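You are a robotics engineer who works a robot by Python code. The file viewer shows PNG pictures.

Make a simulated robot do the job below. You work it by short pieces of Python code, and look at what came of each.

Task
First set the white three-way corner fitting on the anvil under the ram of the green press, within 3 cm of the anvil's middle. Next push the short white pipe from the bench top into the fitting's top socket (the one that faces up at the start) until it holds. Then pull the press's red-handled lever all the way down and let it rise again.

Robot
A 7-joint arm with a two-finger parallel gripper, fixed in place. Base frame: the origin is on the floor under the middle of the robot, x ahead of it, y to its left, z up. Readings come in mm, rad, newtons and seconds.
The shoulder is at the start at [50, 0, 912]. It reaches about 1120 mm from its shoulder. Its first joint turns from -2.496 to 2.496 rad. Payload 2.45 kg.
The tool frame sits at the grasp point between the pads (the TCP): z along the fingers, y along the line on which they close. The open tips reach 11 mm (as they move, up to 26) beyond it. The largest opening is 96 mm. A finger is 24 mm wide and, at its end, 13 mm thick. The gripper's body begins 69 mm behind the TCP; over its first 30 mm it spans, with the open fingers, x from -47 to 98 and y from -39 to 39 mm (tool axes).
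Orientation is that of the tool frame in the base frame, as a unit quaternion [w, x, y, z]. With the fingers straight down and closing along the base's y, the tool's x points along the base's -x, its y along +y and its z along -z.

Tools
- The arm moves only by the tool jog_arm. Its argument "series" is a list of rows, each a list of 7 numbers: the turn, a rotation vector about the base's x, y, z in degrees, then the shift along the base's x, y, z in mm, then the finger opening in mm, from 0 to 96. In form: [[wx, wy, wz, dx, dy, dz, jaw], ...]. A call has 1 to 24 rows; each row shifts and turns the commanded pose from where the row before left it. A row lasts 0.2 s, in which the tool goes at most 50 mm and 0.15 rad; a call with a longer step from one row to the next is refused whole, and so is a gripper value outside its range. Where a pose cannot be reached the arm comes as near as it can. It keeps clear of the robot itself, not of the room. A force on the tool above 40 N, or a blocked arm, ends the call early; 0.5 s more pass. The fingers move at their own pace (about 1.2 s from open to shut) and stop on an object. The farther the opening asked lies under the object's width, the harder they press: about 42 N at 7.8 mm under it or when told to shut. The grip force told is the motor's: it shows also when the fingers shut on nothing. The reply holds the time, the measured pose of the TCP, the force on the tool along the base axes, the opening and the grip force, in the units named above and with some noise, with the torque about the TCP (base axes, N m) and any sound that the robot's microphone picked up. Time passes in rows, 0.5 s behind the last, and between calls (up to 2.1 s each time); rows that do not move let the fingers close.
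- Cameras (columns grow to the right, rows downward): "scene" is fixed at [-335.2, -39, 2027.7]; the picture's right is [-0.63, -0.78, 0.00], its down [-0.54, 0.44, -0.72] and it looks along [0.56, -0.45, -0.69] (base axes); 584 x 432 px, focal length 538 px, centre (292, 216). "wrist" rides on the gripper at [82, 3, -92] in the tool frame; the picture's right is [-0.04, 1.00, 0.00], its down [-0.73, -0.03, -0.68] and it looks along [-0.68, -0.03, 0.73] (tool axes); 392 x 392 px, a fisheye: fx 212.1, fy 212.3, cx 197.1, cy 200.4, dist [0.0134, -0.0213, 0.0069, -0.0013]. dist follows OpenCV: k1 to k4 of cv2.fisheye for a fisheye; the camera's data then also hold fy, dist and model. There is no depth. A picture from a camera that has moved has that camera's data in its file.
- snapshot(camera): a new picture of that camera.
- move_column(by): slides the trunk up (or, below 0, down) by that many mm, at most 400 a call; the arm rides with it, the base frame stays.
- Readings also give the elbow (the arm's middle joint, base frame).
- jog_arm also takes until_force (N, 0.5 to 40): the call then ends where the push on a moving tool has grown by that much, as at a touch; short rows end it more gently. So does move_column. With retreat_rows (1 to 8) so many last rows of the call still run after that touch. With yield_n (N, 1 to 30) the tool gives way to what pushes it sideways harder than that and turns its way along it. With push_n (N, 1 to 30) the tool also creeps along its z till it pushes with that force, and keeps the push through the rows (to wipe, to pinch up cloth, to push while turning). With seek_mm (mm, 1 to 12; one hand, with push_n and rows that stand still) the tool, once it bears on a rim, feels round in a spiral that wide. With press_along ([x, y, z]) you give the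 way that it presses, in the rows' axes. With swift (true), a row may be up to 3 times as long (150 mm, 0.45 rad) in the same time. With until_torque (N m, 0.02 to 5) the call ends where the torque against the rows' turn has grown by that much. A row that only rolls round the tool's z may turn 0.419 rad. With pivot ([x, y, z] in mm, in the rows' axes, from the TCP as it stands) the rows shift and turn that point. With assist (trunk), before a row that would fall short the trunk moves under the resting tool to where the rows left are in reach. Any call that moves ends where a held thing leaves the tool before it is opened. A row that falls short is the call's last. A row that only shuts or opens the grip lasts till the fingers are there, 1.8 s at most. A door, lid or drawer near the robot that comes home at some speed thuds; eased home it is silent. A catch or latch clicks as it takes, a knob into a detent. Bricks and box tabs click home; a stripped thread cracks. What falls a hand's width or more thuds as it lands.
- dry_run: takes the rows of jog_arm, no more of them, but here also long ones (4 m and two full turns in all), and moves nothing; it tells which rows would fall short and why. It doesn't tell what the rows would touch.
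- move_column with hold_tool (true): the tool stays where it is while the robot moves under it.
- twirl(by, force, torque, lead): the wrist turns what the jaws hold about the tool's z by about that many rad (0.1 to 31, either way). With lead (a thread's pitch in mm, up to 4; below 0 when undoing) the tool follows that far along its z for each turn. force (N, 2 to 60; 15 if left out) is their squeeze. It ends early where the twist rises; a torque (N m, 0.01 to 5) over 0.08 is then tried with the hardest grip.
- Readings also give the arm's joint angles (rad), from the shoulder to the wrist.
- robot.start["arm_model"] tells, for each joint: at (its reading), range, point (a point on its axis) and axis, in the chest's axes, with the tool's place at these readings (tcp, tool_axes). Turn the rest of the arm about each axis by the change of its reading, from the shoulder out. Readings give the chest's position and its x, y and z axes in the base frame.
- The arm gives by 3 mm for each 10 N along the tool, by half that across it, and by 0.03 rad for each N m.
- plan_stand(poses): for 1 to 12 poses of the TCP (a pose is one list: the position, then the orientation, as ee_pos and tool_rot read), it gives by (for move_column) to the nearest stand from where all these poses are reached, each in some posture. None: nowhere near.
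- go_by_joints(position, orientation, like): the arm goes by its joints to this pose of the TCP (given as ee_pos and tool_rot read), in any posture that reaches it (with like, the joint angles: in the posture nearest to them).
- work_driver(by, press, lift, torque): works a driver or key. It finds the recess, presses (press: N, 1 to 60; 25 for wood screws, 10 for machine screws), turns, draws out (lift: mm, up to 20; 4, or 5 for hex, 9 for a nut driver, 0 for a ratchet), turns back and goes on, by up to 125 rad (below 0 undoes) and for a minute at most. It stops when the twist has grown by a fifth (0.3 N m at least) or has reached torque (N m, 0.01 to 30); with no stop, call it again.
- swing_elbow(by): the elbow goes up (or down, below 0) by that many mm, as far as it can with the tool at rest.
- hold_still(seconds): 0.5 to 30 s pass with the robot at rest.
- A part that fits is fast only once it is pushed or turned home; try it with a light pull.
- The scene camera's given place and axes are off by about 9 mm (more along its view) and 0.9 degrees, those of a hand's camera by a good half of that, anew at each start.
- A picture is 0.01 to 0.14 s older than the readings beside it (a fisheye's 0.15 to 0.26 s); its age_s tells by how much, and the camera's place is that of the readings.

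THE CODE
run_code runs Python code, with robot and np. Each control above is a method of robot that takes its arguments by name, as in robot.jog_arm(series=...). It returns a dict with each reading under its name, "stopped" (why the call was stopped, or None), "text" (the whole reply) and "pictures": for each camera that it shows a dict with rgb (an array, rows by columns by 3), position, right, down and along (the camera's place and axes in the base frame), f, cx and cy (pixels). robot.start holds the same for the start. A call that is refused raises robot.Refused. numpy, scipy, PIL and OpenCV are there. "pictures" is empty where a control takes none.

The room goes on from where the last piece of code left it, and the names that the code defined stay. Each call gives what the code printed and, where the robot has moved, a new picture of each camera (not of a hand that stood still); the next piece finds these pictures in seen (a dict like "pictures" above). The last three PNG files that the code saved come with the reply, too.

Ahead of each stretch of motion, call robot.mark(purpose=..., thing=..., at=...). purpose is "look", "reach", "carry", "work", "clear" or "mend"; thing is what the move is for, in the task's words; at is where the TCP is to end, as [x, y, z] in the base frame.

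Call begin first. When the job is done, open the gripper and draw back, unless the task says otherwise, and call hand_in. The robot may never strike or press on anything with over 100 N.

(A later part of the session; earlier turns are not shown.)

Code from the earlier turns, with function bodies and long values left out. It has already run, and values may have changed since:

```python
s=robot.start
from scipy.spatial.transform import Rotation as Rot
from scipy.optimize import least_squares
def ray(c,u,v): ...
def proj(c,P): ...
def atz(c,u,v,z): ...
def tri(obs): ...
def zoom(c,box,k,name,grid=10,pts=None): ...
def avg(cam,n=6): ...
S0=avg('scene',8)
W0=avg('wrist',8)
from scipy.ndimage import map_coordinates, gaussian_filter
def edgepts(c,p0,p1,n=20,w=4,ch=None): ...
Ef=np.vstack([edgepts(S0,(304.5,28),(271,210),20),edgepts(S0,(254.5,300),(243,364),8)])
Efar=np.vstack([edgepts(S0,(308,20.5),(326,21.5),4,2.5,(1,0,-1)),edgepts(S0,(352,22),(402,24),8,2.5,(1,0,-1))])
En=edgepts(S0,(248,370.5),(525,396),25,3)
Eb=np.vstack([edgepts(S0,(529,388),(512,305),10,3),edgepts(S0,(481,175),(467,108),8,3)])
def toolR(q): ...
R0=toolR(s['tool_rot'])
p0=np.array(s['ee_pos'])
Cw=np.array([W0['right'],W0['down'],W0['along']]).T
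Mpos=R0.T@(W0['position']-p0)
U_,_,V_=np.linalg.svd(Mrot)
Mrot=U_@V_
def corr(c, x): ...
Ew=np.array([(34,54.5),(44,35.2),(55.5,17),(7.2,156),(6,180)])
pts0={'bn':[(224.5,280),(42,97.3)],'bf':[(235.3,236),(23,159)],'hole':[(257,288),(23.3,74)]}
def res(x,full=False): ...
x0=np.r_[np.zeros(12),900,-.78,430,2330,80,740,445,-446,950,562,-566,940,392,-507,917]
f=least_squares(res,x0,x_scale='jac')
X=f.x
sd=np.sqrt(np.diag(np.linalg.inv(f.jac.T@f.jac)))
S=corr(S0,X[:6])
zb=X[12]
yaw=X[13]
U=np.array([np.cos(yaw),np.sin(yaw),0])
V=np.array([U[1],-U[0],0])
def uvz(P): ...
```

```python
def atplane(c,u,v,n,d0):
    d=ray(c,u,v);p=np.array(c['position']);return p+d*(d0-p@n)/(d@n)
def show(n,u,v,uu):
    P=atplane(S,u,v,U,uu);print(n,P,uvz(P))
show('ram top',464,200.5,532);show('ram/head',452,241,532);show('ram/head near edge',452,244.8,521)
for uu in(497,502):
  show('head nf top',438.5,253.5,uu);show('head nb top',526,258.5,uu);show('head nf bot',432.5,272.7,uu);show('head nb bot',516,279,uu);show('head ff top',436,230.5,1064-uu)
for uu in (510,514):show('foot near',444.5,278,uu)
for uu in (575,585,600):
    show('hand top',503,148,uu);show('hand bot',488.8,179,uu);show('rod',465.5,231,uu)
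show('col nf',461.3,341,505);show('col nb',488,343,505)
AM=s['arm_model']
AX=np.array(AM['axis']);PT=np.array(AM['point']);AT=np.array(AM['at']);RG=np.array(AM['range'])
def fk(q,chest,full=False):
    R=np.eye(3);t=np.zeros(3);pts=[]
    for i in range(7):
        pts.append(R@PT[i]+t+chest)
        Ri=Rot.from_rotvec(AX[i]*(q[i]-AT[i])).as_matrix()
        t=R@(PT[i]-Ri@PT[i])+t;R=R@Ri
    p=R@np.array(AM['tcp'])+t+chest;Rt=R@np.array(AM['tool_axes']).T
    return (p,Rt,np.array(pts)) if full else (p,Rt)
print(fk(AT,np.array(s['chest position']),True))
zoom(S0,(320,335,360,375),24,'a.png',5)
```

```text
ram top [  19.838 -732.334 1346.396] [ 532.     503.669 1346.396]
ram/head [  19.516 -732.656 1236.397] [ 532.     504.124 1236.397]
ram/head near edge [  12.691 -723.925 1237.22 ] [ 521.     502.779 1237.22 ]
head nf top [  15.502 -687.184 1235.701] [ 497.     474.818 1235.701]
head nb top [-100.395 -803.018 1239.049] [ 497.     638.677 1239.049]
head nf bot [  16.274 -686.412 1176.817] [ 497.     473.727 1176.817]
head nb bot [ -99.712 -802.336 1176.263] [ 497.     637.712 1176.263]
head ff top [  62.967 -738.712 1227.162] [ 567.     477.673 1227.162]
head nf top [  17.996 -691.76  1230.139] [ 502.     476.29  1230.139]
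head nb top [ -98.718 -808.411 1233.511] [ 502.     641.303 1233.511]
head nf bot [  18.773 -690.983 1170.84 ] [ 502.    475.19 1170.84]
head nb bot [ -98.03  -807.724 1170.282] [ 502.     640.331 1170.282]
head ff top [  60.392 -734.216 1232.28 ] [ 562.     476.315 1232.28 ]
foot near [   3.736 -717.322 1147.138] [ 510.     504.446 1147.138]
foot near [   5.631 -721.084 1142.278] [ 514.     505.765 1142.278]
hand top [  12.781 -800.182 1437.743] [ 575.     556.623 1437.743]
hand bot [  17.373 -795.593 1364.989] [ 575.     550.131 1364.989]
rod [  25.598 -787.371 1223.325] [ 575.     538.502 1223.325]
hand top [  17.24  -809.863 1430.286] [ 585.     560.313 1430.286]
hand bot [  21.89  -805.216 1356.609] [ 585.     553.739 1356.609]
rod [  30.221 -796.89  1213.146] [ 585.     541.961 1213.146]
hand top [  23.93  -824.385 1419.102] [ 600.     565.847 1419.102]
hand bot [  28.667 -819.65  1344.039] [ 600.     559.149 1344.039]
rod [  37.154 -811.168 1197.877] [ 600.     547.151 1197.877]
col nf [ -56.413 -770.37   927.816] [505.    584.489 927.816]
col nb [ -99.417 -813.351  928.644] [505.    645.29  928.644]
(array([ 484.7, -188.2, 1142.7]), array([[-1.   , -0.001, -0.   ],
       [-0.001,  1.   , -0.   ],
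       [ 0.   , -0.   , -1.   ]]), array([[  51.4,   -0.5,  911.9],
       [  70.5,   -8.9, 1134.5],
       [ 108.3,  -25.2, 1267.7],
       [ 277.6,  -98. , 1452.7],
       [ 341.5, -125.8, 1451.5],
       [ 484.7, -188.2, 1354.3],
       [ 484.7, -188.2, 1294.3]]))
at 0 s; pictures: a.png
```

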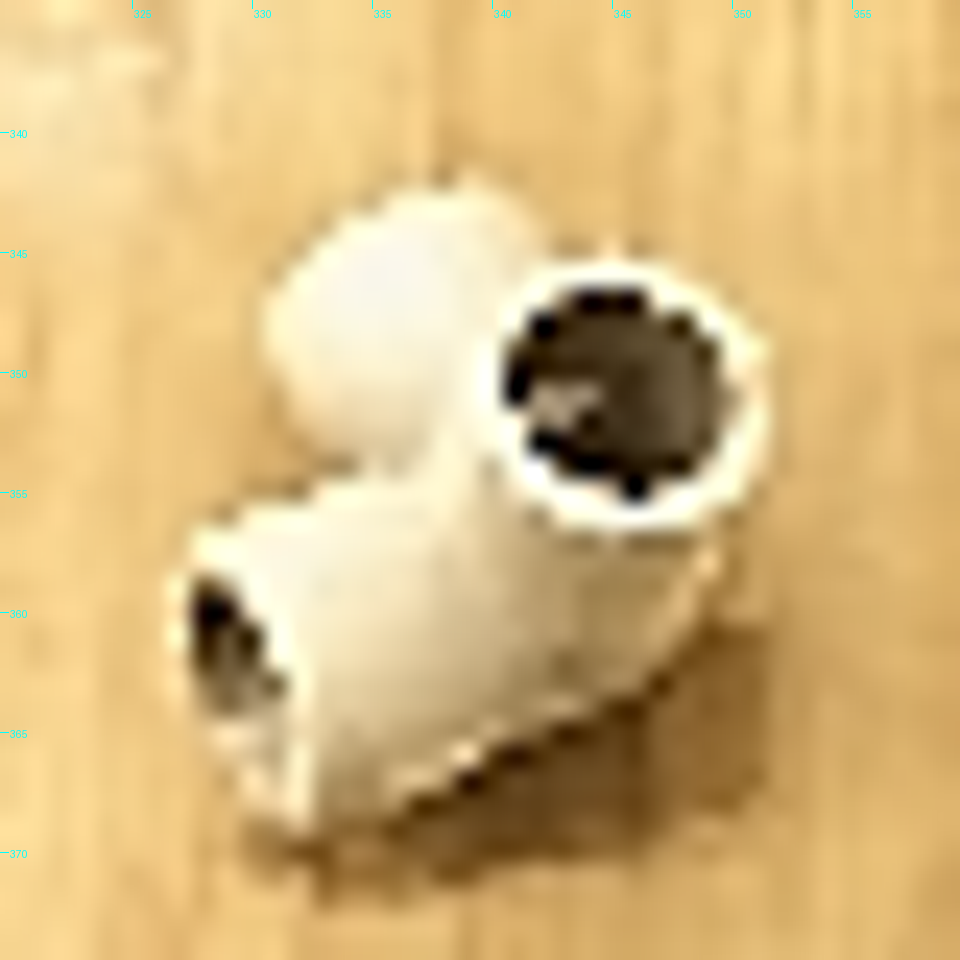

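```python
def circ(C,n,r,N=180):
    n=np.array(n,float);n/=np.linalg.norm(n);a=np.cross(n,[0.3,0.2,.9]);a/=np.linalg.norm(a);b=np.cross(n,a)
    t=np.linspace(0,2*np.pi,N,endpoint=False)[:,None]
    return np.array(C)+r*(np.cos(t)*a+np.sin(t)*b)
def dcurve(px,E):
    # signed distance of points E to closed polyline px
    A=px;B=np.roll(px,-1,0);D=B-A;out=[]
    for e in np.atleast_2d(E):
        t=np.clip(((e-A)*D).sum(1)/np.maximum((D*D).sum(1),1e-12),0,1);Q=A+t[:,None]*D;d=np.linalg.norm(e-Q,axis=1);i=d.argmin()
        out.append(d[i]*np.sign(D[i,0]*(e-A[i])[1]-D[i,1]*(e-A[i])[0]))
    return np.array(out)
def fitrims(x,z0):
    cx,cy,a,R,L=x;C=np.array([cx,cy,z0+R]);A=np.array([np.cos(a),np.sin(a),0]);B=np.array([A[1],-A[0],0]);Z=np.array([0,0,1.])
    return [circ(C+L*d,d,R) for d in(Z,A,B)]
E=[[(345,345.4),(351.6,351),(345.5,356.7),(339.3,351),(350,355),(341,347)],[(328,356.7),(326.7,360),(332,368.7),(332.5,364)],[(330.5,348.5),(334,344),(339,342.2)]]
f=least_squares(lambda x:np.concatenate([dcurve(proj(S,r),np.array(e)) for r,e in zip(fitrims(x,zb),E)]),[90,-535,1.2,14.5,37]);print(f.x,np.degrees(f.x[2]),f.fun)
FX=f.x
zoom(S0,(320,335,360,375),24,'a.png',5,np.vstack([proj(S,r)[::3] for r in fitrims(FX,zb)]))
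def Rhand(az,pitch,roll=0):
    # fingers point to azimuth az, pitch below the horizontal; camera (tool x) below
    az,pitch=np.radians([az,pitch]);r=np.array([np.cos(az),np.sin(az),0]);Z=np.array([0,0,1.])
    z=r*np.cos(pitch)-Z*np.sin(pitch);x=-r*np.sin(pitch)-Z*np.cos(pitch)
    return np.array([x,np.cross(z,x),z]).T@Rot.from_rotvec([0,0,np.radians(roll)]).as_matrix()
def quat(R):
    q=Rot.from_matrix(R).as_quat();return [q[3],q[0],q[1],q[2]]
def ik(p,R,chest,q0=None,wreg=3.):
    q0=AT.copy() if q0 is None else np.clip(np.array(q0),RG[:,0]+1e-3,RG[:,1]-1e-3)
    def r(q):
        pp,RR=fk(q,chest);return np.r_[pp-p,300*Rot.from_matrix(RR@R.T).as_rotvec(),wreg*(q-q0)*np.linalg.norm(AX,axis=1)]
    f=least_squares(r,q0,bounds=(RG[:,0],RG[:,1]));return f.x,np.linalg.norm(f.fun[:6])
ch=np.array(s['chest position'])
print(RG.T)
for dz in (0,-100,-200,-300):
  print('trunk',dz)
  for n,p,R in [('fit45',[90,-536,945],Rhand(-100,45)),('fit55',[90,-536,945],Rhand(-100,55)),('anv45',[20,-732,975],Rhand(-100,45)),('pipe',[265,-578,915],Rhand(-45,115)),('ins25',[20,-732,1080],Rhand(-100,25)),('ins25pre',[35,-640,1080],Rhand(-100,25)),('lever',[17,-800,1400],Rhand(-100,0,90)),('leverdown',[180,-640,1150],Rhand(-100,20,90))]:
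    q,e=ik(np.array(p),R,ch+[0,0,dz]);print('  ',n,q,round(e,1),fk(q,ch+[0,0,dz],True)[2][3])
```

```text
[  90.595 -535.252    1.261   15.126   35.957] 72.25511462319469 [-0.65  -0.093  0.176 -0.912  0.123 -1.077  0.882  0.519 -0.594  0.915 -1.107 -0.634 -0.124]
[[-2.461 -0.419 -0.628 -0.297 -2.862 -0.681 -3.002]
 [ 2.461  0.646  0.628  0.646  2.862  0.681  3.002]]
trunk 0
   fit45 [ 1.569  0.227 -0.167  0.472  0.44  -0.063  0.026] 0.1 [ 127.975 -340.8   1336.083]
   fit55 [ 1.593  0.21  -0.207  0.44   0.335  0.054  0.184] 0.1 [ 137.144 -328.163 1346.907]
   anv45 [ 1.115  0.29   0.345  0.18  -0.572  0.222  0.204] 0.1 [  69.764 -372.13  1246.915]
   pipe [ 1.143  0.39  -0.004  0.061 -0.169  0.681 -0.412] 41.4 [ 222.94  -372.293 1167.285]
   ins25 [ 1.98   0.211 -0.462  0.248 -0.05   0.099  0.848] 0.5 [ 107.79  -334.029 1287.947]
   ins25pre [ 1.653  0.19  -0.054  0.415  0.437 -0.077 -0.279] 0.1 [  50.24  -323.926 1379.699]
   lever [ 1.557  0.211 -0.068  0.286 -2.315  0.108 -2.268] 22.6 [  87.632 -336.599 1359.947]
   leverdown [ 1.151  0.178 -0.127  0.543 -2.27   0.258 -1.748] 0.2 [ 230.887 -260.129 1385.342]
trunk -100
   fit45 [ 1.571  0.135 -0.213  0.465  0.363  0.041  0.156] 0.1 [ 147.196 -270.459 1308.589]
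   fit55 [ 1.546  0.134 -0.168  0.431  0.167  0.141  0.294] 0.1 [ 134.416 -271.258 1316.029]
   anv45 [ 1.284  0.241  0.204  0.201 -0.481  0.267  0.255] 0.1 [  60.995 -356.976 1217.578]
   pipe [ 1.129  0.317  0.005  0.106 -0.185  0.681 -0.423] 55.4 [ 217.712 -356.617 1150.965]
   ins25 [ 1.687  0.189 -0.167  0.268 -0.234  0.135  0.573] 0.2 [  90.482 -322.104 1271.721]
   ins25pre [ 1.754  0.11  -0.229  0.38   0.362  0.051  0.094] 0.1 [ 106.919 -262.763 1323.515]
   lever [ 1.855  0.195 -0.175  0.229 -2.862  0.003 -1.562] 55.4 [  38.398 -328.499 1265.379]
   leverdown [ 1.122  0.13  -0.124  0.443 -1.594  0.184 -2.581] 0.2 [ 220.304 -220.124 1324.737]
trunk -200
   fit45 [ 1.541  0.065 -0.19   0.433  0.167  0.152  0.306] 0.1 [ 143.377 -206.567 1258.361]
   fit55 [ 1.481  0.076 -0.095  0.398 -0.03   0.246  0.379] 0.1 [ 114.791 -217.763 1263.968]
   anv45 [ 1.307  0.213  0.17   0.151 -0.402  0.361  0.161] 0.0 [  63.515 -340.11  1149.609]
   pipe [ 1.119  0.252  0.008  0.138 -0.204  0.681 -0.437] 83.0 [ 206.582 -328.895 1121.226]
   ins25 [ 1.359  0.158  0.103  0.214 -0.537  0.236  0.377] 0.1 [  67.627 -299.7   1204.375]
   ins25pre [ 1.653  0.074 -0.151  0.335 -0.036  0.154  0.365] 0.1 [ 102.015 -224.106 1259.025]
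   lever [ 1.816  0.177 -0.133  0.205 -2.862 -0.029 -1.623] 101.9 [  35.523 -315.315 1185.394]
   leverdown [ 0.935  0.077  0.079  0.404 -1.62   0.257 -3.002] 29.1 [ 154.472 -201.109 1265.04 ]
trunk -300
   fit45 [ 1.463  0.023 -0.102  0.381 -0.084  0.268  0.412] 0.1 [ 116.077 -161.889 1190.996]
   fit55 [ 1.39   0.039 -0.009  0.34  -0.21   0.366  0.404] 0.1 [  88.949 -181.292 1188.397]
   anv45 [ 1.478  0.237  0.046  0.024 -0.195  0.516  0.102] 0.5 [  63.094 -354.749 1035.752]
   pipe [ 1.113  0.196  0.008  0.156 -0.224  0.681 -0.455] 121.4 [ 192.916 -295.276 1076.082]
   ins25 [ 1.326  0.172  0.114  0.079 -0.394  0.384  0.111] 0.1 [  75.294 -310.105 1092.031]
   ins25pre [ 1.443  0.059  0.01   0.264 -0.385  0.274  0.379] 0.1 [  73.06  -204.958 1177.918]
   lever [ 1.793  0.157 -0.11   0.194 -2.862 -0.041 -1.654] 158.9 [  35.769 -298.658 1105.157]
   leverdown [ 0.944  0.051  0.059  0.395 -1.656  0.251 -3.002] 78.4 [ 144.973 -176.194 1180.599]
at 0 s; pictures: a.png
```

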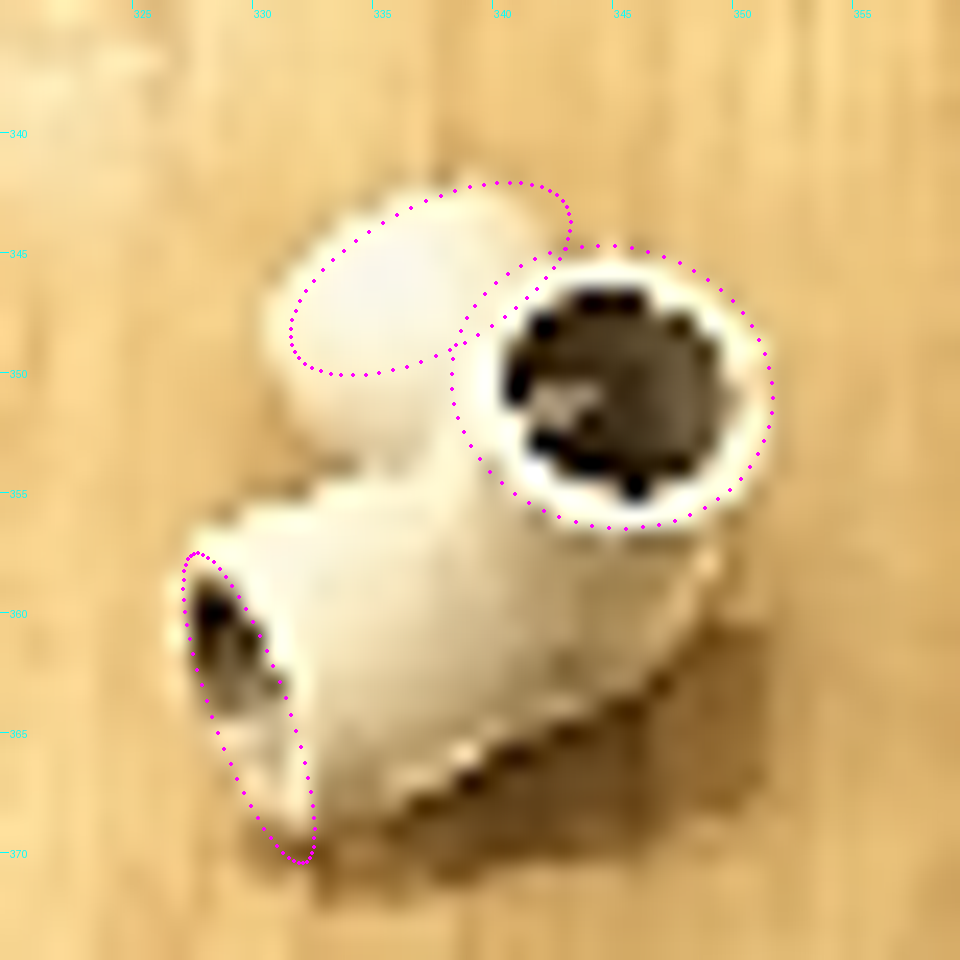

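```python
from scipy.spatial.transform import Slerp
from scipy.interpolate import CubicSpline
Z=np.array([0,0,1.])
def B(u,v,z): return u*U+v*V+z*Z
cur=dict(p=p0.copy(),R=R0.copy(),jaw=96.)
last=s
def ease(n,ramp=3):
    w=np.array([min(1,(i+.6)/ramp,(n-i-.4)/ramp) for i in range(n)]);return np.cumsum(w)/w.sum()
def rows_from(poses,jaws,start=None):
    p,R=(cur['p'],cur['R']) if start is None else start;rows=[]
    for (pp,RR),j in zip(poses,jaws):
        rows.append([*np.degrees(Rot.from_matrix(RR@R.T).as_rotvec()),*(pp-p),j]);p,R=pp,RR
    return [[round(float(x),3) for x in r] for r in rows]
def bez(ctrl,t):
    c=[np.array(x,float) for x in ctrl]
    while len(c)>1:c=[a+(b-a)*t for a,b in zip(c,c[1:])]
    return c[0]
def path(p,R=None,n=10,via=(),jaw=None,ramp=3,rspan=(0,1)):
    R=cur['R'] if R is None else R; jaw=cur['jaw'] if jaw is None else jaw
    ctrl=[cur['p'],*via,np.array(p,float)]
    T=np.linspace(0,1,200);PP=np.array([bez(ctrl,t) for t in T]);L=np.r_[0,np.cumsum(np.linalg.norm(np.diff(PP,axis=0),axis=1)+1e-9)];L/=L[-1]
    sl=Slerp([0,1],Rot.from_matrix([cur['R'],R]))
    poses=[(bez(ctrl,np.interp(e,L,T)),sl(float(np.clip((e-rspan[0])/(rspan[1]-rspan[0]),0,1))).as_matrix()) for e in ease(n,ramp)]
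    return poses,[jaw]*n
def stat(rows):
    r=np.array(rows);return 'rows %d maxturn %.3f maxstep %.1f'%(len(r),np.radians(np.linalg.norm(r[:,:3],axis=1).max()),np.linalg.norm(r[:,3:6],axis=1).max())
def go(pj,**kw):
    global last
    poses,jaws=pj;rows=rows_from(poses,jaws);print(stat(rows))
    r=robot.jog_arm(series=rows,**kw);last=r;print(r['text'])
    if r['stopped']: cur.update(p=np.array(r['ee_pos']),R=toolR(r['tool_rot']),jaw=jaws[-1])
    else: cur.update(p=poses[-1][0].copy(),R=poses[-1][1].copy(),jaw=jaws[-1])
    print('err',np.array(r['ee_pos'])-poses[-1][0],np.degrees(Rot.from_matrix(toolR(r['tool_rot'])@poses[-1][1].T).as_rotvec()))
    return r
def dry(poses,jaw=50):
    r=robot.dry_run(series=rows_from([(np.array(p,float),R) for p,R in poses],[jaw]*len(poses)));print(r['text'])
Rg=Rhand(-135,45);pg=np.array([90.5,-535,940.])
seq=[([280,-400,1080],Rhand(-100,57)),(pg-70*Rg[:,2],Rg),(pg,Rg),(pg+[0,0,70],Rg),(B(532,504,990),Rg),(B(532,504,968),Rg),(B(532,420,1040),Rg),(B(560,300,1040),Rhand(-100,70)),(B(575,221,1000),Rhand(-45,100)),(B(560,221,918),Rhand(-45,100)),(B(560,221,1000),Rhand(-45,100)),(B(545,300,1060),Rhand(-100,55)),(B(532,420,1060),Rhand(-135,10)),(B(532,504,1060),Rhand(-135,10)),(B(532,504,1030),Rhand(-135,10))]
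dry(seq)
q=AT.copy()
for p,R in seq:
    q,e=ik(np.array(p),R,ch,q);print(q,round(e,1),fk(q,ch,True)[2][[3,5]].round().tolist())
```

```text
every row is in reach
[ 1.076  0.063 -0.354  0.455  0.352  0.24   0.737] 0.1 [[278.0, -104.0, 1421.0], [300.0, -287.0, 1258.0]]
[ 1.475  0.147 -0.587  0.391  0.29   0.263  1.422] 0.1 [[286.0, -207.0, 1290.0], [231.0, -394.0, 1139.0]]
[ 1.636  0.188 -0.625  0.355  0.225  0.248  1.503] 0.0 [[255.0, -251.0, 1249.0], [196.0, -429.0, 1090.0]]
[ 1.591  0.145 -0.552  0.369  0.224  0.267  1.347] 0.0 [[253.0, -238.0, 1304.0], [196.0, -429.0, 1160.0]]
[ 1.687  0.346 -0.242  0.115 -0.484  0.42   1.209] 0.3 [[114.0, -389.0, 1205.0], [125.0, -626.0, 1140.0]]
[ 1.691  0.359 -0.246  0.113 -0.506  0.413  1.235] 0.0 [[114.0, -392.0, 1190.0], [125.0, -627.0, 1118.0]]
[ 1.608  0.256 -0.305  0.213 -0.341  0.391  1.354] 0.1 [[172.0, -342.0, 1287.0], [185.0, -567.0, 1190.0]]
[ 1.455  0.211 -0.142  0.255  0.069  0.386  0.479] 0.1 [[154.0, -323.0, 1354.0], [196.0, -537.0, 1239.0]]
[ 1.349  0.308 -0.107  0.112  0.064  0.64  -0.386] 0.2 [[184.0, -366.0, 1258.0], [276.0, -589.0, 1208.0]]
[ 1.385  0.328 -0.135  0.157  0.083  0.558 -0.383] 0.0 [[184.0, -372.0, 1234.0], [266.0, -578.0, 1126.0]]
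[ 1.373  0.288 -0.121  0.148  0.089  0.611 -0.399] 0.0 [[180.0, -358.0, 1279.0], [265.0, -578.0, 1208.0]]
[ 1.565  0.155 -0.306  0.323  0.277  0.259  0.487] 0.1 [[186.0, -276.0, 1374.0], [194.0, -478.0, 1233.0]]
[ 1.799  0.267 -0.628  0.217 -0.707  0.417  1.958] 0.1 [[208.0, -300.0, 1194.0], [226.0, -526.0, 1097.0]]
[ 1.858  0.336 -0.503  0.168 -0.996  0.41   1.837] 0.1 [[152.0, -351.0, 1173.0], [167.0, -585.0, 1097.0]]
[ 1.867  0.362 -0.504  0.162 -1.064  0.415  1.877] 0.0 [[148.0, -354.0, 1150.0], [167.0, -585.0, 1067.0]]
at 0 s; pictures: scene, wrist
```

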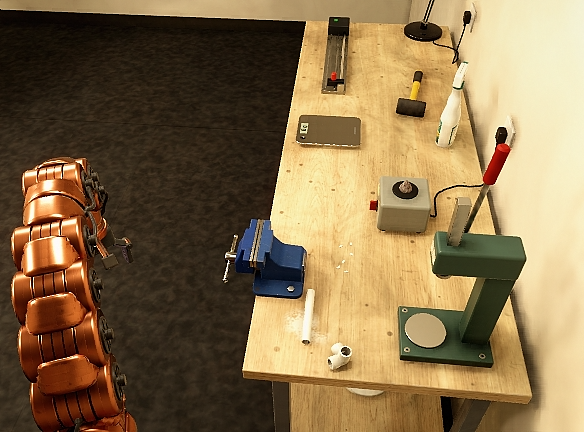

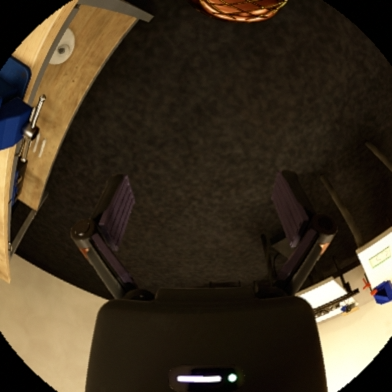

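```python
robot.mark(purpose='reach',thing='white three-way corner fitting',at=[91,-535,942])
r=go(path([255,-405,1065],Rhand(-102,55),n=16,via=[[400,-310,1120]],jaw=60))
W1=avg('wrist',6);S1=avg('scene',4);T1=(np.array(r['ee_pos']),toolR(r['tool_rot']),r['gripper_width'])
zoom(W1,(0,0,392,392),4,'a.png',20)
```

```text
rows 16 maxturn 0.141 maxstep 24.8
time_s: 3.7
ee_pos: [255.3, -405.0, 1063.1]
tool_rot: [0.187, 0.741, 0.601, -0.233]
ft_force: [0.1, 0.9, 0.5]
torque: [0.02, 0.01, 0.03]
gripper_width: 60.2
gripper_force: 0.1
joint angles: [0.949, 0.007, -0.342, 0.543, 0.346, 0.194, 0.73]
elbow: [254.9, -70.0, 1389.5]
joints allow a turn about the tool's z of: [2.618, -4.712]
trunk travel left (down, up): [-572.0, 68.0]
chest position: [1.4, -0.5, 996.8]
chest axes: [[1.0, 0.0, 0.0], [0.0, 1.0, 0.0], [0.0, 0.0, 1.0]]
err [ 0.3  0.  -1.9] [0.256 0.118 0.036]
at 4 s; pictures: scene, wrist, a.png
```

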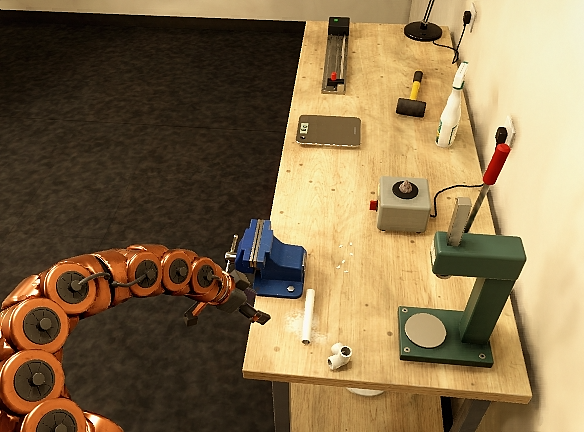

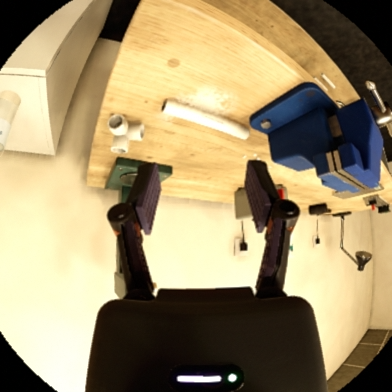

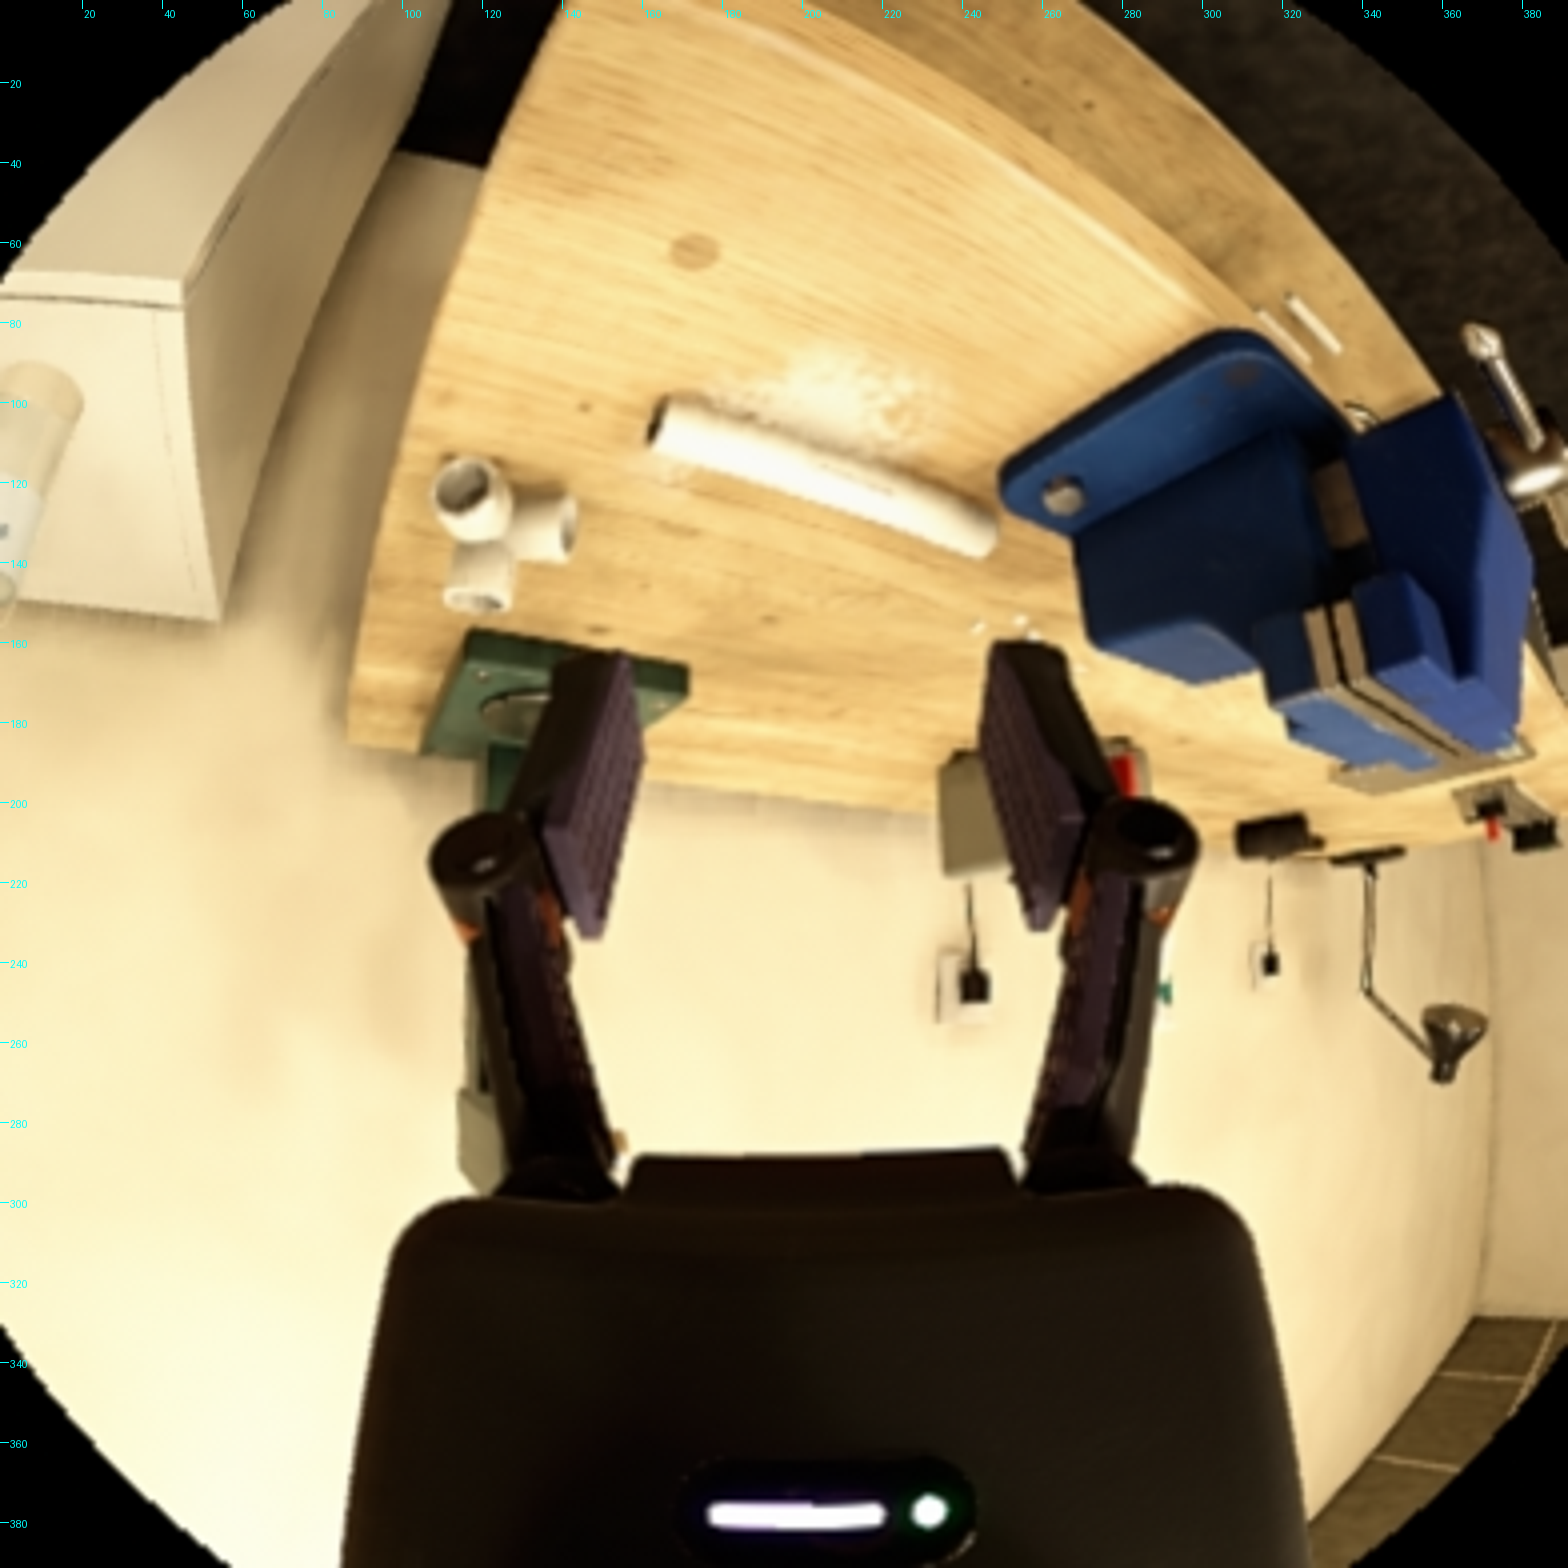

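```python
def toolof(W):
    C=np.array([W['right'],W['down'],W['along']]).T;a,_,b=np.linalg.svd(C);R=a@b@Mrot.T
    return W['position']-R@Mpos,R
print(toolof(W1),T1)
Wc=corr(W1,X[6:12])
kn={'knot':(276.2,348.4),'k2':(311,352.3),'k3':(366.2,304.4),'k4':(389.3,333),'k5':(364,329.7)}
pp=[proj(Wc,atz(S,*v,zb)) for v in kn.values()];print(pp)
zoom(W1,(95,45,275,195),8,'a.png',10,np.vstack([pp]+[proj(Wc,r)[::6] for r in fitrims(FX,zb)]))
pt,Rt=toolof(W1)
zoom(S1,(170,255,290,345),10,'b.png',10,[proj(S,pt+Rt@[x,y,20]) for x in(-11,11) for y in(-30,30)]+[proj(S,Wc['position'])])
```

```text
(array([ 255.612, -406.606, 1064.282]), array([[ 0.167,  0.979, -0.12 ],
       [ 0.804, -0.206, -0.558],
       [-0.57 , -0.003, -0.821]])) (array([ 255.3, -405. , 1063.1]), array([[ 0.169,  0.978, -0.121],
       [ 0.804, -0.207, -0.557],
       [-0.57 , -0.003, -0.821]]), 60.2)
[array([172.729,  56.945]), array([145.229,  97.393]), array([192.695, 152.587]), array([149.123, 155.238]), array([160.796, 144.091])]
at 4 s; pictures: a.png, b.png
```

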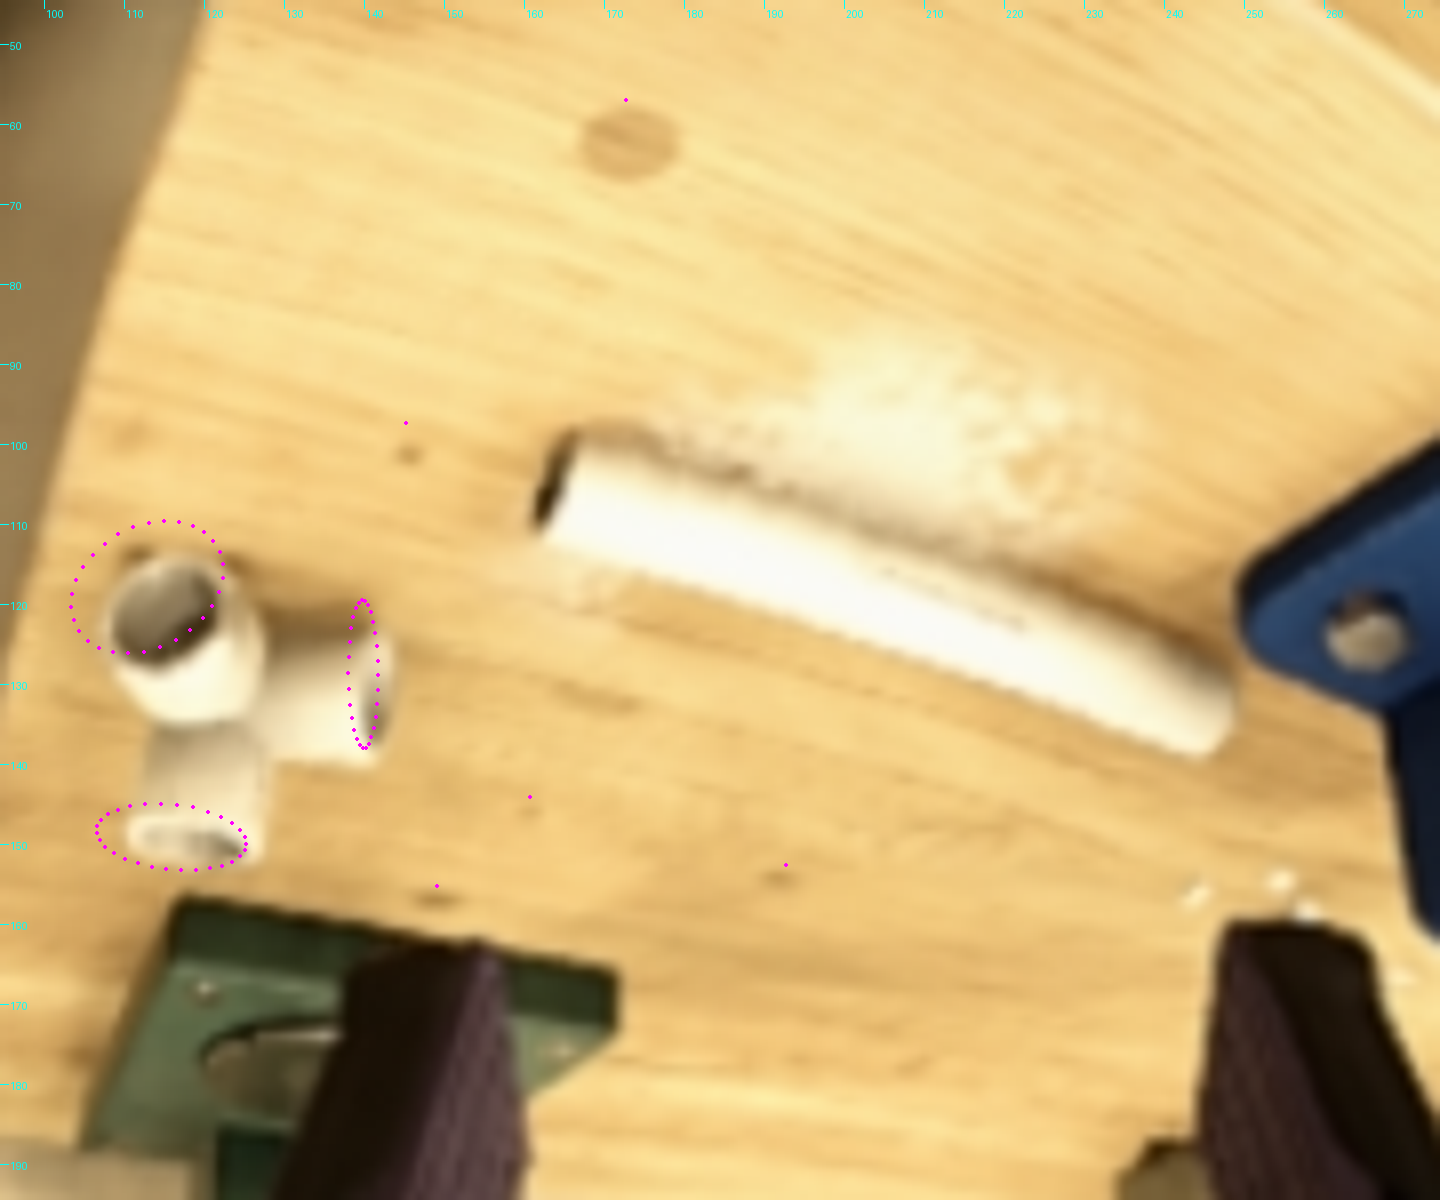

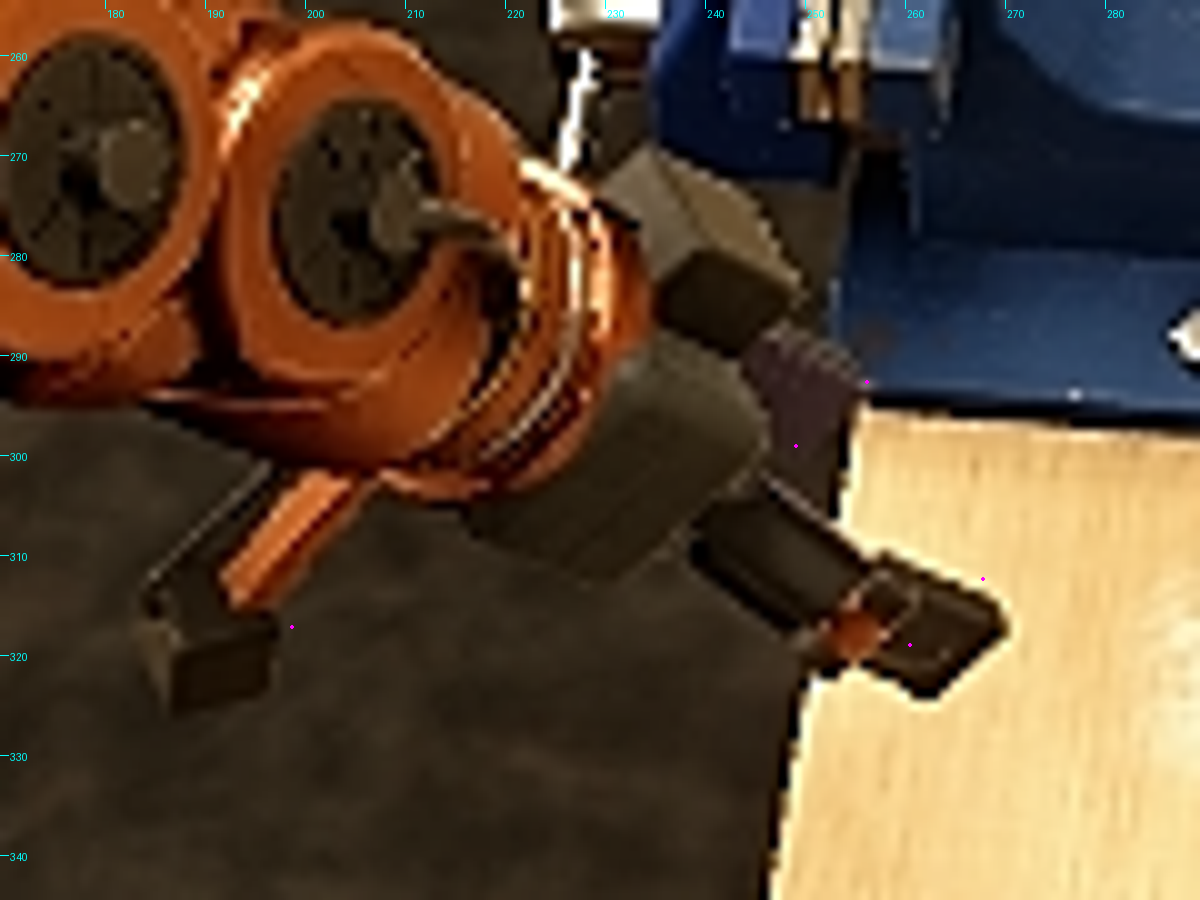

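```python
print(list(r['pictures'].keys()), [ (k,v['position']) for k,v in r['pictures'].items()], seen['wrist']['position'],W1['position'])
VIEWS={'W0':W0,'W1':W1}
PTS={ # name: (height over bench or None, {view:(u,v)})
'bn':(None,{'S':(224.5,280),'W0':(42,97.3),'W1':(370.3,85)}),
'bf':(None,{'S':(235.3,236),'W0':(23,159)}),
'hole':(None,{'S':(257,288),'W0':(23.3,74),'W1':(310.3,92.5)}),
'knot':(0,{'S':(276.2,348.4),'W1':(173.2,62.2)}),
'k2':(0,{'S':(311,352.3),'W1':(145.6,101.2)}),
'k3':(0,{'S':(366.2,304.4),'W1':(191.7,154.3)}),
'k4':(0,{'S':(389.3,333),'W1':(149.1,156.8)}),
'bolt':(None,{'S':(290.3,287.7),'W1':(265.2,124.6)}),
'scr1':(None,{'S':(406.5,349),'W1':(120.3,168.3)}),
'scr2':(None,{'S':(404.3,309.6),'W1':(164.8,175.8)}),
'c2':(0,{'S':(531.5,396),'W1':(86,185.3)}),
'top':(None,{'S':(345.2,350.9),'W1':(118.8,149.7)}),
}
TOOLPTS=[('W0','S',(11,-48,11),(128,262.5),1.5),('W1','S',(-12,-43,21),(270.3,317),1.5),('W1','S',(12,-43,21),(262.7,324.5),1.5),
 ('W0','W',(11,-47,11),(126.3,174.5),1.5),('W0','W',(-11,-47,11),(134.5,201),1.5),('W0','W',(11,47,11),(278,171),1.5),('W0','W',(-11,47,11),(271,198),1.5)]
def BA(verbose=True,zprior=None):
    global X,S,zb,yaw,P3,CAM
    vn=list(VIEWS);pn=list(PTS)
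    def cams(x):
        C={'S':corr(S0,x[:6])}
        for i,k in enumerate(vn):C[k]=corr(VIEWS[k],x[6:12]+x[18+6*i:24+6*i])
        return C
    o=18+6*len(vn)
    def res(x,full=False):
        C=cams(x);z,yaw,u0,u1,v0,v1=x[12:18];S=C['S']
        U=np.array([np.cos(yaw),np.sin(yaw),0]);V=np.array([U[1],-U[0],0])
        r={'pri':np.r_[x[:3]/np.radians(.6),x[3:6]/[5,5,8],x[6:9]/np.radians(.35),x[9:12]/3]}
        r['views']=(x[18:o].reshape(-1,6)/[.0015,.0015,.0015,.5,.5,.5]).ravel()
        def line(c,E,P,D,sg):
            n=np.cross(P-c['position'],D);n/=np.linalg.norm(n)
            return np.array([ray(c,*e)@n*c['f'] for e in E])/sg
        Zz=np.array([0,0,z])
        r['lines']=np.r_[line(S,Ef[::2],Zz+v0*V,U,.5),line(S,Eb[::2],Zz+v1*V,U,.5),line(S,En[::2],Zz+u0*U,V,.6),line(S,Efar[::2],Zz+u1*U,V,.6)]
        if zprior:r['zp']=np.array([(z-zprior[0])/zprior[1]])
        for i,k in enumerate(pn):
            P=x[o+3*i:o+3+3*i];h,ob=PTS[k]
            r[k]=np.concatenate([(proj(C[v],P)-uv)/.5 for v,uv in ob.items()]+([[(P[2]-z-h)/.2]] if h is not None else []))
        for i,(v,c,t,uv,sg) in enumerate(TOOLPTS):
            p,R=toolof(VIEWS[v]);cc=S if c=='S' else corr(VIEWS[v],x[6:12])
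            r['t%d'%i]=(proj(cc,p+R@np.array(t,float))-uv)/sg
        return r if full else np.concatenate(list(r.values()))
    x0=np.r_[X[:18],np.zeros(6*len(vn))];C=cams(x0)
    x0=np.r_[x0,np.concatenate([tri([(C[v],*uv) for v,uv in PTS[k][1].items()])[0] for k in pn])]
    f=least_squares(res,x0,x_scale='jac',loss='soft_l1',f_scale=2);X=f.x;sd=np.sqrt(np.diag(np.linalg.inv(f.jac.T@f.jac)))
    CAM=cams(X);S=CAM['S'];zb=X[12];P3={k:X[o+3*i:o+3+3*i] for i,k in enumerate(pn)}
    print('S',np.degrees(X[:3]),X[3:6],'W',np.degrees(X[6:9]),X[9:12],'sd',np.degrees(sd[6:9]),sd[9:12]);print('bench',X[12:18],sd[12],'cost',f.cost)
    rr=res(X,True)
    for k in rr:
        if k in P3:print(k,P3[k].round(1),uvz(P3[k]).round(1),(rr[k]*.5).round(1))
        elif k[0]=='t':print(k,rr[k].round(1),end='; ')
BA()
```

```text
[] [] [ 282.3 -290.  1093.1] [ 282.3 -290.  1093.1]
S [-1.093  0.006  0.368] [ 2.278  3.091 -1.357] W [ 0.106 -0.161 -0.425] [-1.302 -0.566 -4.875] sd [0.2   0.266 0.167] [0.911 0.697 1.086]
bench [ 895.909   -0.786  399.539 2206.147   83.657  736.533] 1.883816990125129 cost 14.24622645182897
bn [ 434.6 -443.   943.4] [620.5   5.8 943.4] [ 0.  -0.4 -0.4 -0.1  0.1 -0.4]
bf [ 542.9 -552.   943. ] [774.2   6.3 943. ] [-0.1 -0.3  0.1 -0.2]
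hole [ 381.5 -504.   909.3] [626.2  86.4 909.3] [-0.1  0.4 -0.1  0.3 -0.1  0.1]
knot [ 218.1 -439.4  895.9] [465.  156.4 895.9] [ 0.1 -0.3 -0.1 -0.1 -0. ]
k2 [ 156.7 -496.4  895.9] [461.8 240.1 895.9] [ 0.2 -0.1  0.  -0.2  0. ]
k3 [ 171.1 -694.   895.9] [611.8 369.5 895.9] [0.  0.3 0.2 0.2 0. ]
k4 [  75.6 -677.7  895.9] [532.7 425.6 895.9] [-0.   0.2  0.1  0.2 -0. ]
bolt [ 320.8 -566.9  918.4] [627.8 173.8 918.4] [0.2 0.7 0.3 0.2]
scr1 [  10.7 -662.4  920.9] [476.1 460.7 920.9] [-0.   0.3  0.3  0.2]
scr2 [  89.2 -741.1  921.7] [587.2 460.8 921.7] [0.  0.1 0.1 0.1]
c2 [-237.1 -803.7  895.9] [400.9 735.8 895.9] [ 0.  -0.4 -0.5 -0.1 -0. ]
top [  90.2 -540.3  942.6] [445.9 318.2 942.6] [ 0.1 -0.3 -0.2 -0.2]
t0 [-0.5  0.3]; t1 [-0.4  0. ]; t2 [-0.7 -0.2]; t3 [1.2 0.5]; t4 [ 0.8 -0.3]; t5 [-1.2  0.5]; t6 [-0.6 -0.2];
at 4 s; pictures: none, as the robot has not moved
```

```python
Rg=Rhand(-130,45);pg=np.array([90.2,-540.3,944.5])-5*Rg[:,2]
robot.mark(purpose='reach',thing='white three-way corner fitting',at=pg.tolist())
r=go(path(pg-55*Rg[:,2],Rg,n=9,via=[pg-120*Rg[:,2]],jaw=60))
W2=avg('wrist',6);S2=avg('scene',4)
print(toolof(W2))
Wc=corr(W2,X[6:12]);pp={k:proj(Wc,P) for k,P in P3.items()};print(pp)
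zoom(W2,(0,0,392,300),4,'a.png',20,list(pp.values()))
zoom(W2,(140,85,290,225),10,'b.png',10,list(pp.values()))
```

```text
rows 9 maxturn 0.084 maxstep 30.8
time_s: 6.0
ee_pos: [117.3, -507.1, 987.4]
tool_rot: [0.161, 0.839, 0.39, -0.345]
ft_force: [0.2, 0.9, 0.7]
torque: [0.0, -0.01, 0.01]
gripper_width: 60.2
gripper_force: 0.0
joint angles: [1.3, 0.099, -0.536, 0.522, 0.501, 0.152, 1.056]
elbow: [288.7, -180.9, 1283.1]
joints allow a turn about the tool's z of: [2.094, -5.236]
trunk travel left (down, up): [-572.0, 68.0]
chest position: [1.4, -0.5, 996.8]
chest axes: [[1.0, 0.0, 0.0], [0.0, 1.0, 0.0], [0.0, 0.0, 1.0]]
err [-0.171  0.699  0.474] [ 0.165 -0.218 -0.113]
(array([ 116.584, -509.245,  988.662]), array([[ 0.457,  0.766, -0.452],
       [ 0.542, -0.643, -0.542],
       [-0.705,  0.003, -0.709]]))
{'bn': array([500.907, 102.63 ]), 'bf': array([543.426, 134.672]), 'hole': array([510.775,  50.613]), 'knot': array([283.123, -87.044]), 'k2': array([235.717,  34.362]), 'k3': array([323.653, 128.774]), 'k4': array([255.847, 137.335]), 'bolt': array([463.663,  89.237]), 'scr1': array([213.976, 159.473]), 'scr2': array([281.426, 161.359]), 'c2': array([173.849, 174.305]), 'top': array([201.175, 144.676])}
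at 6 s; pictures: scene, wrist, a.png, b.png
```

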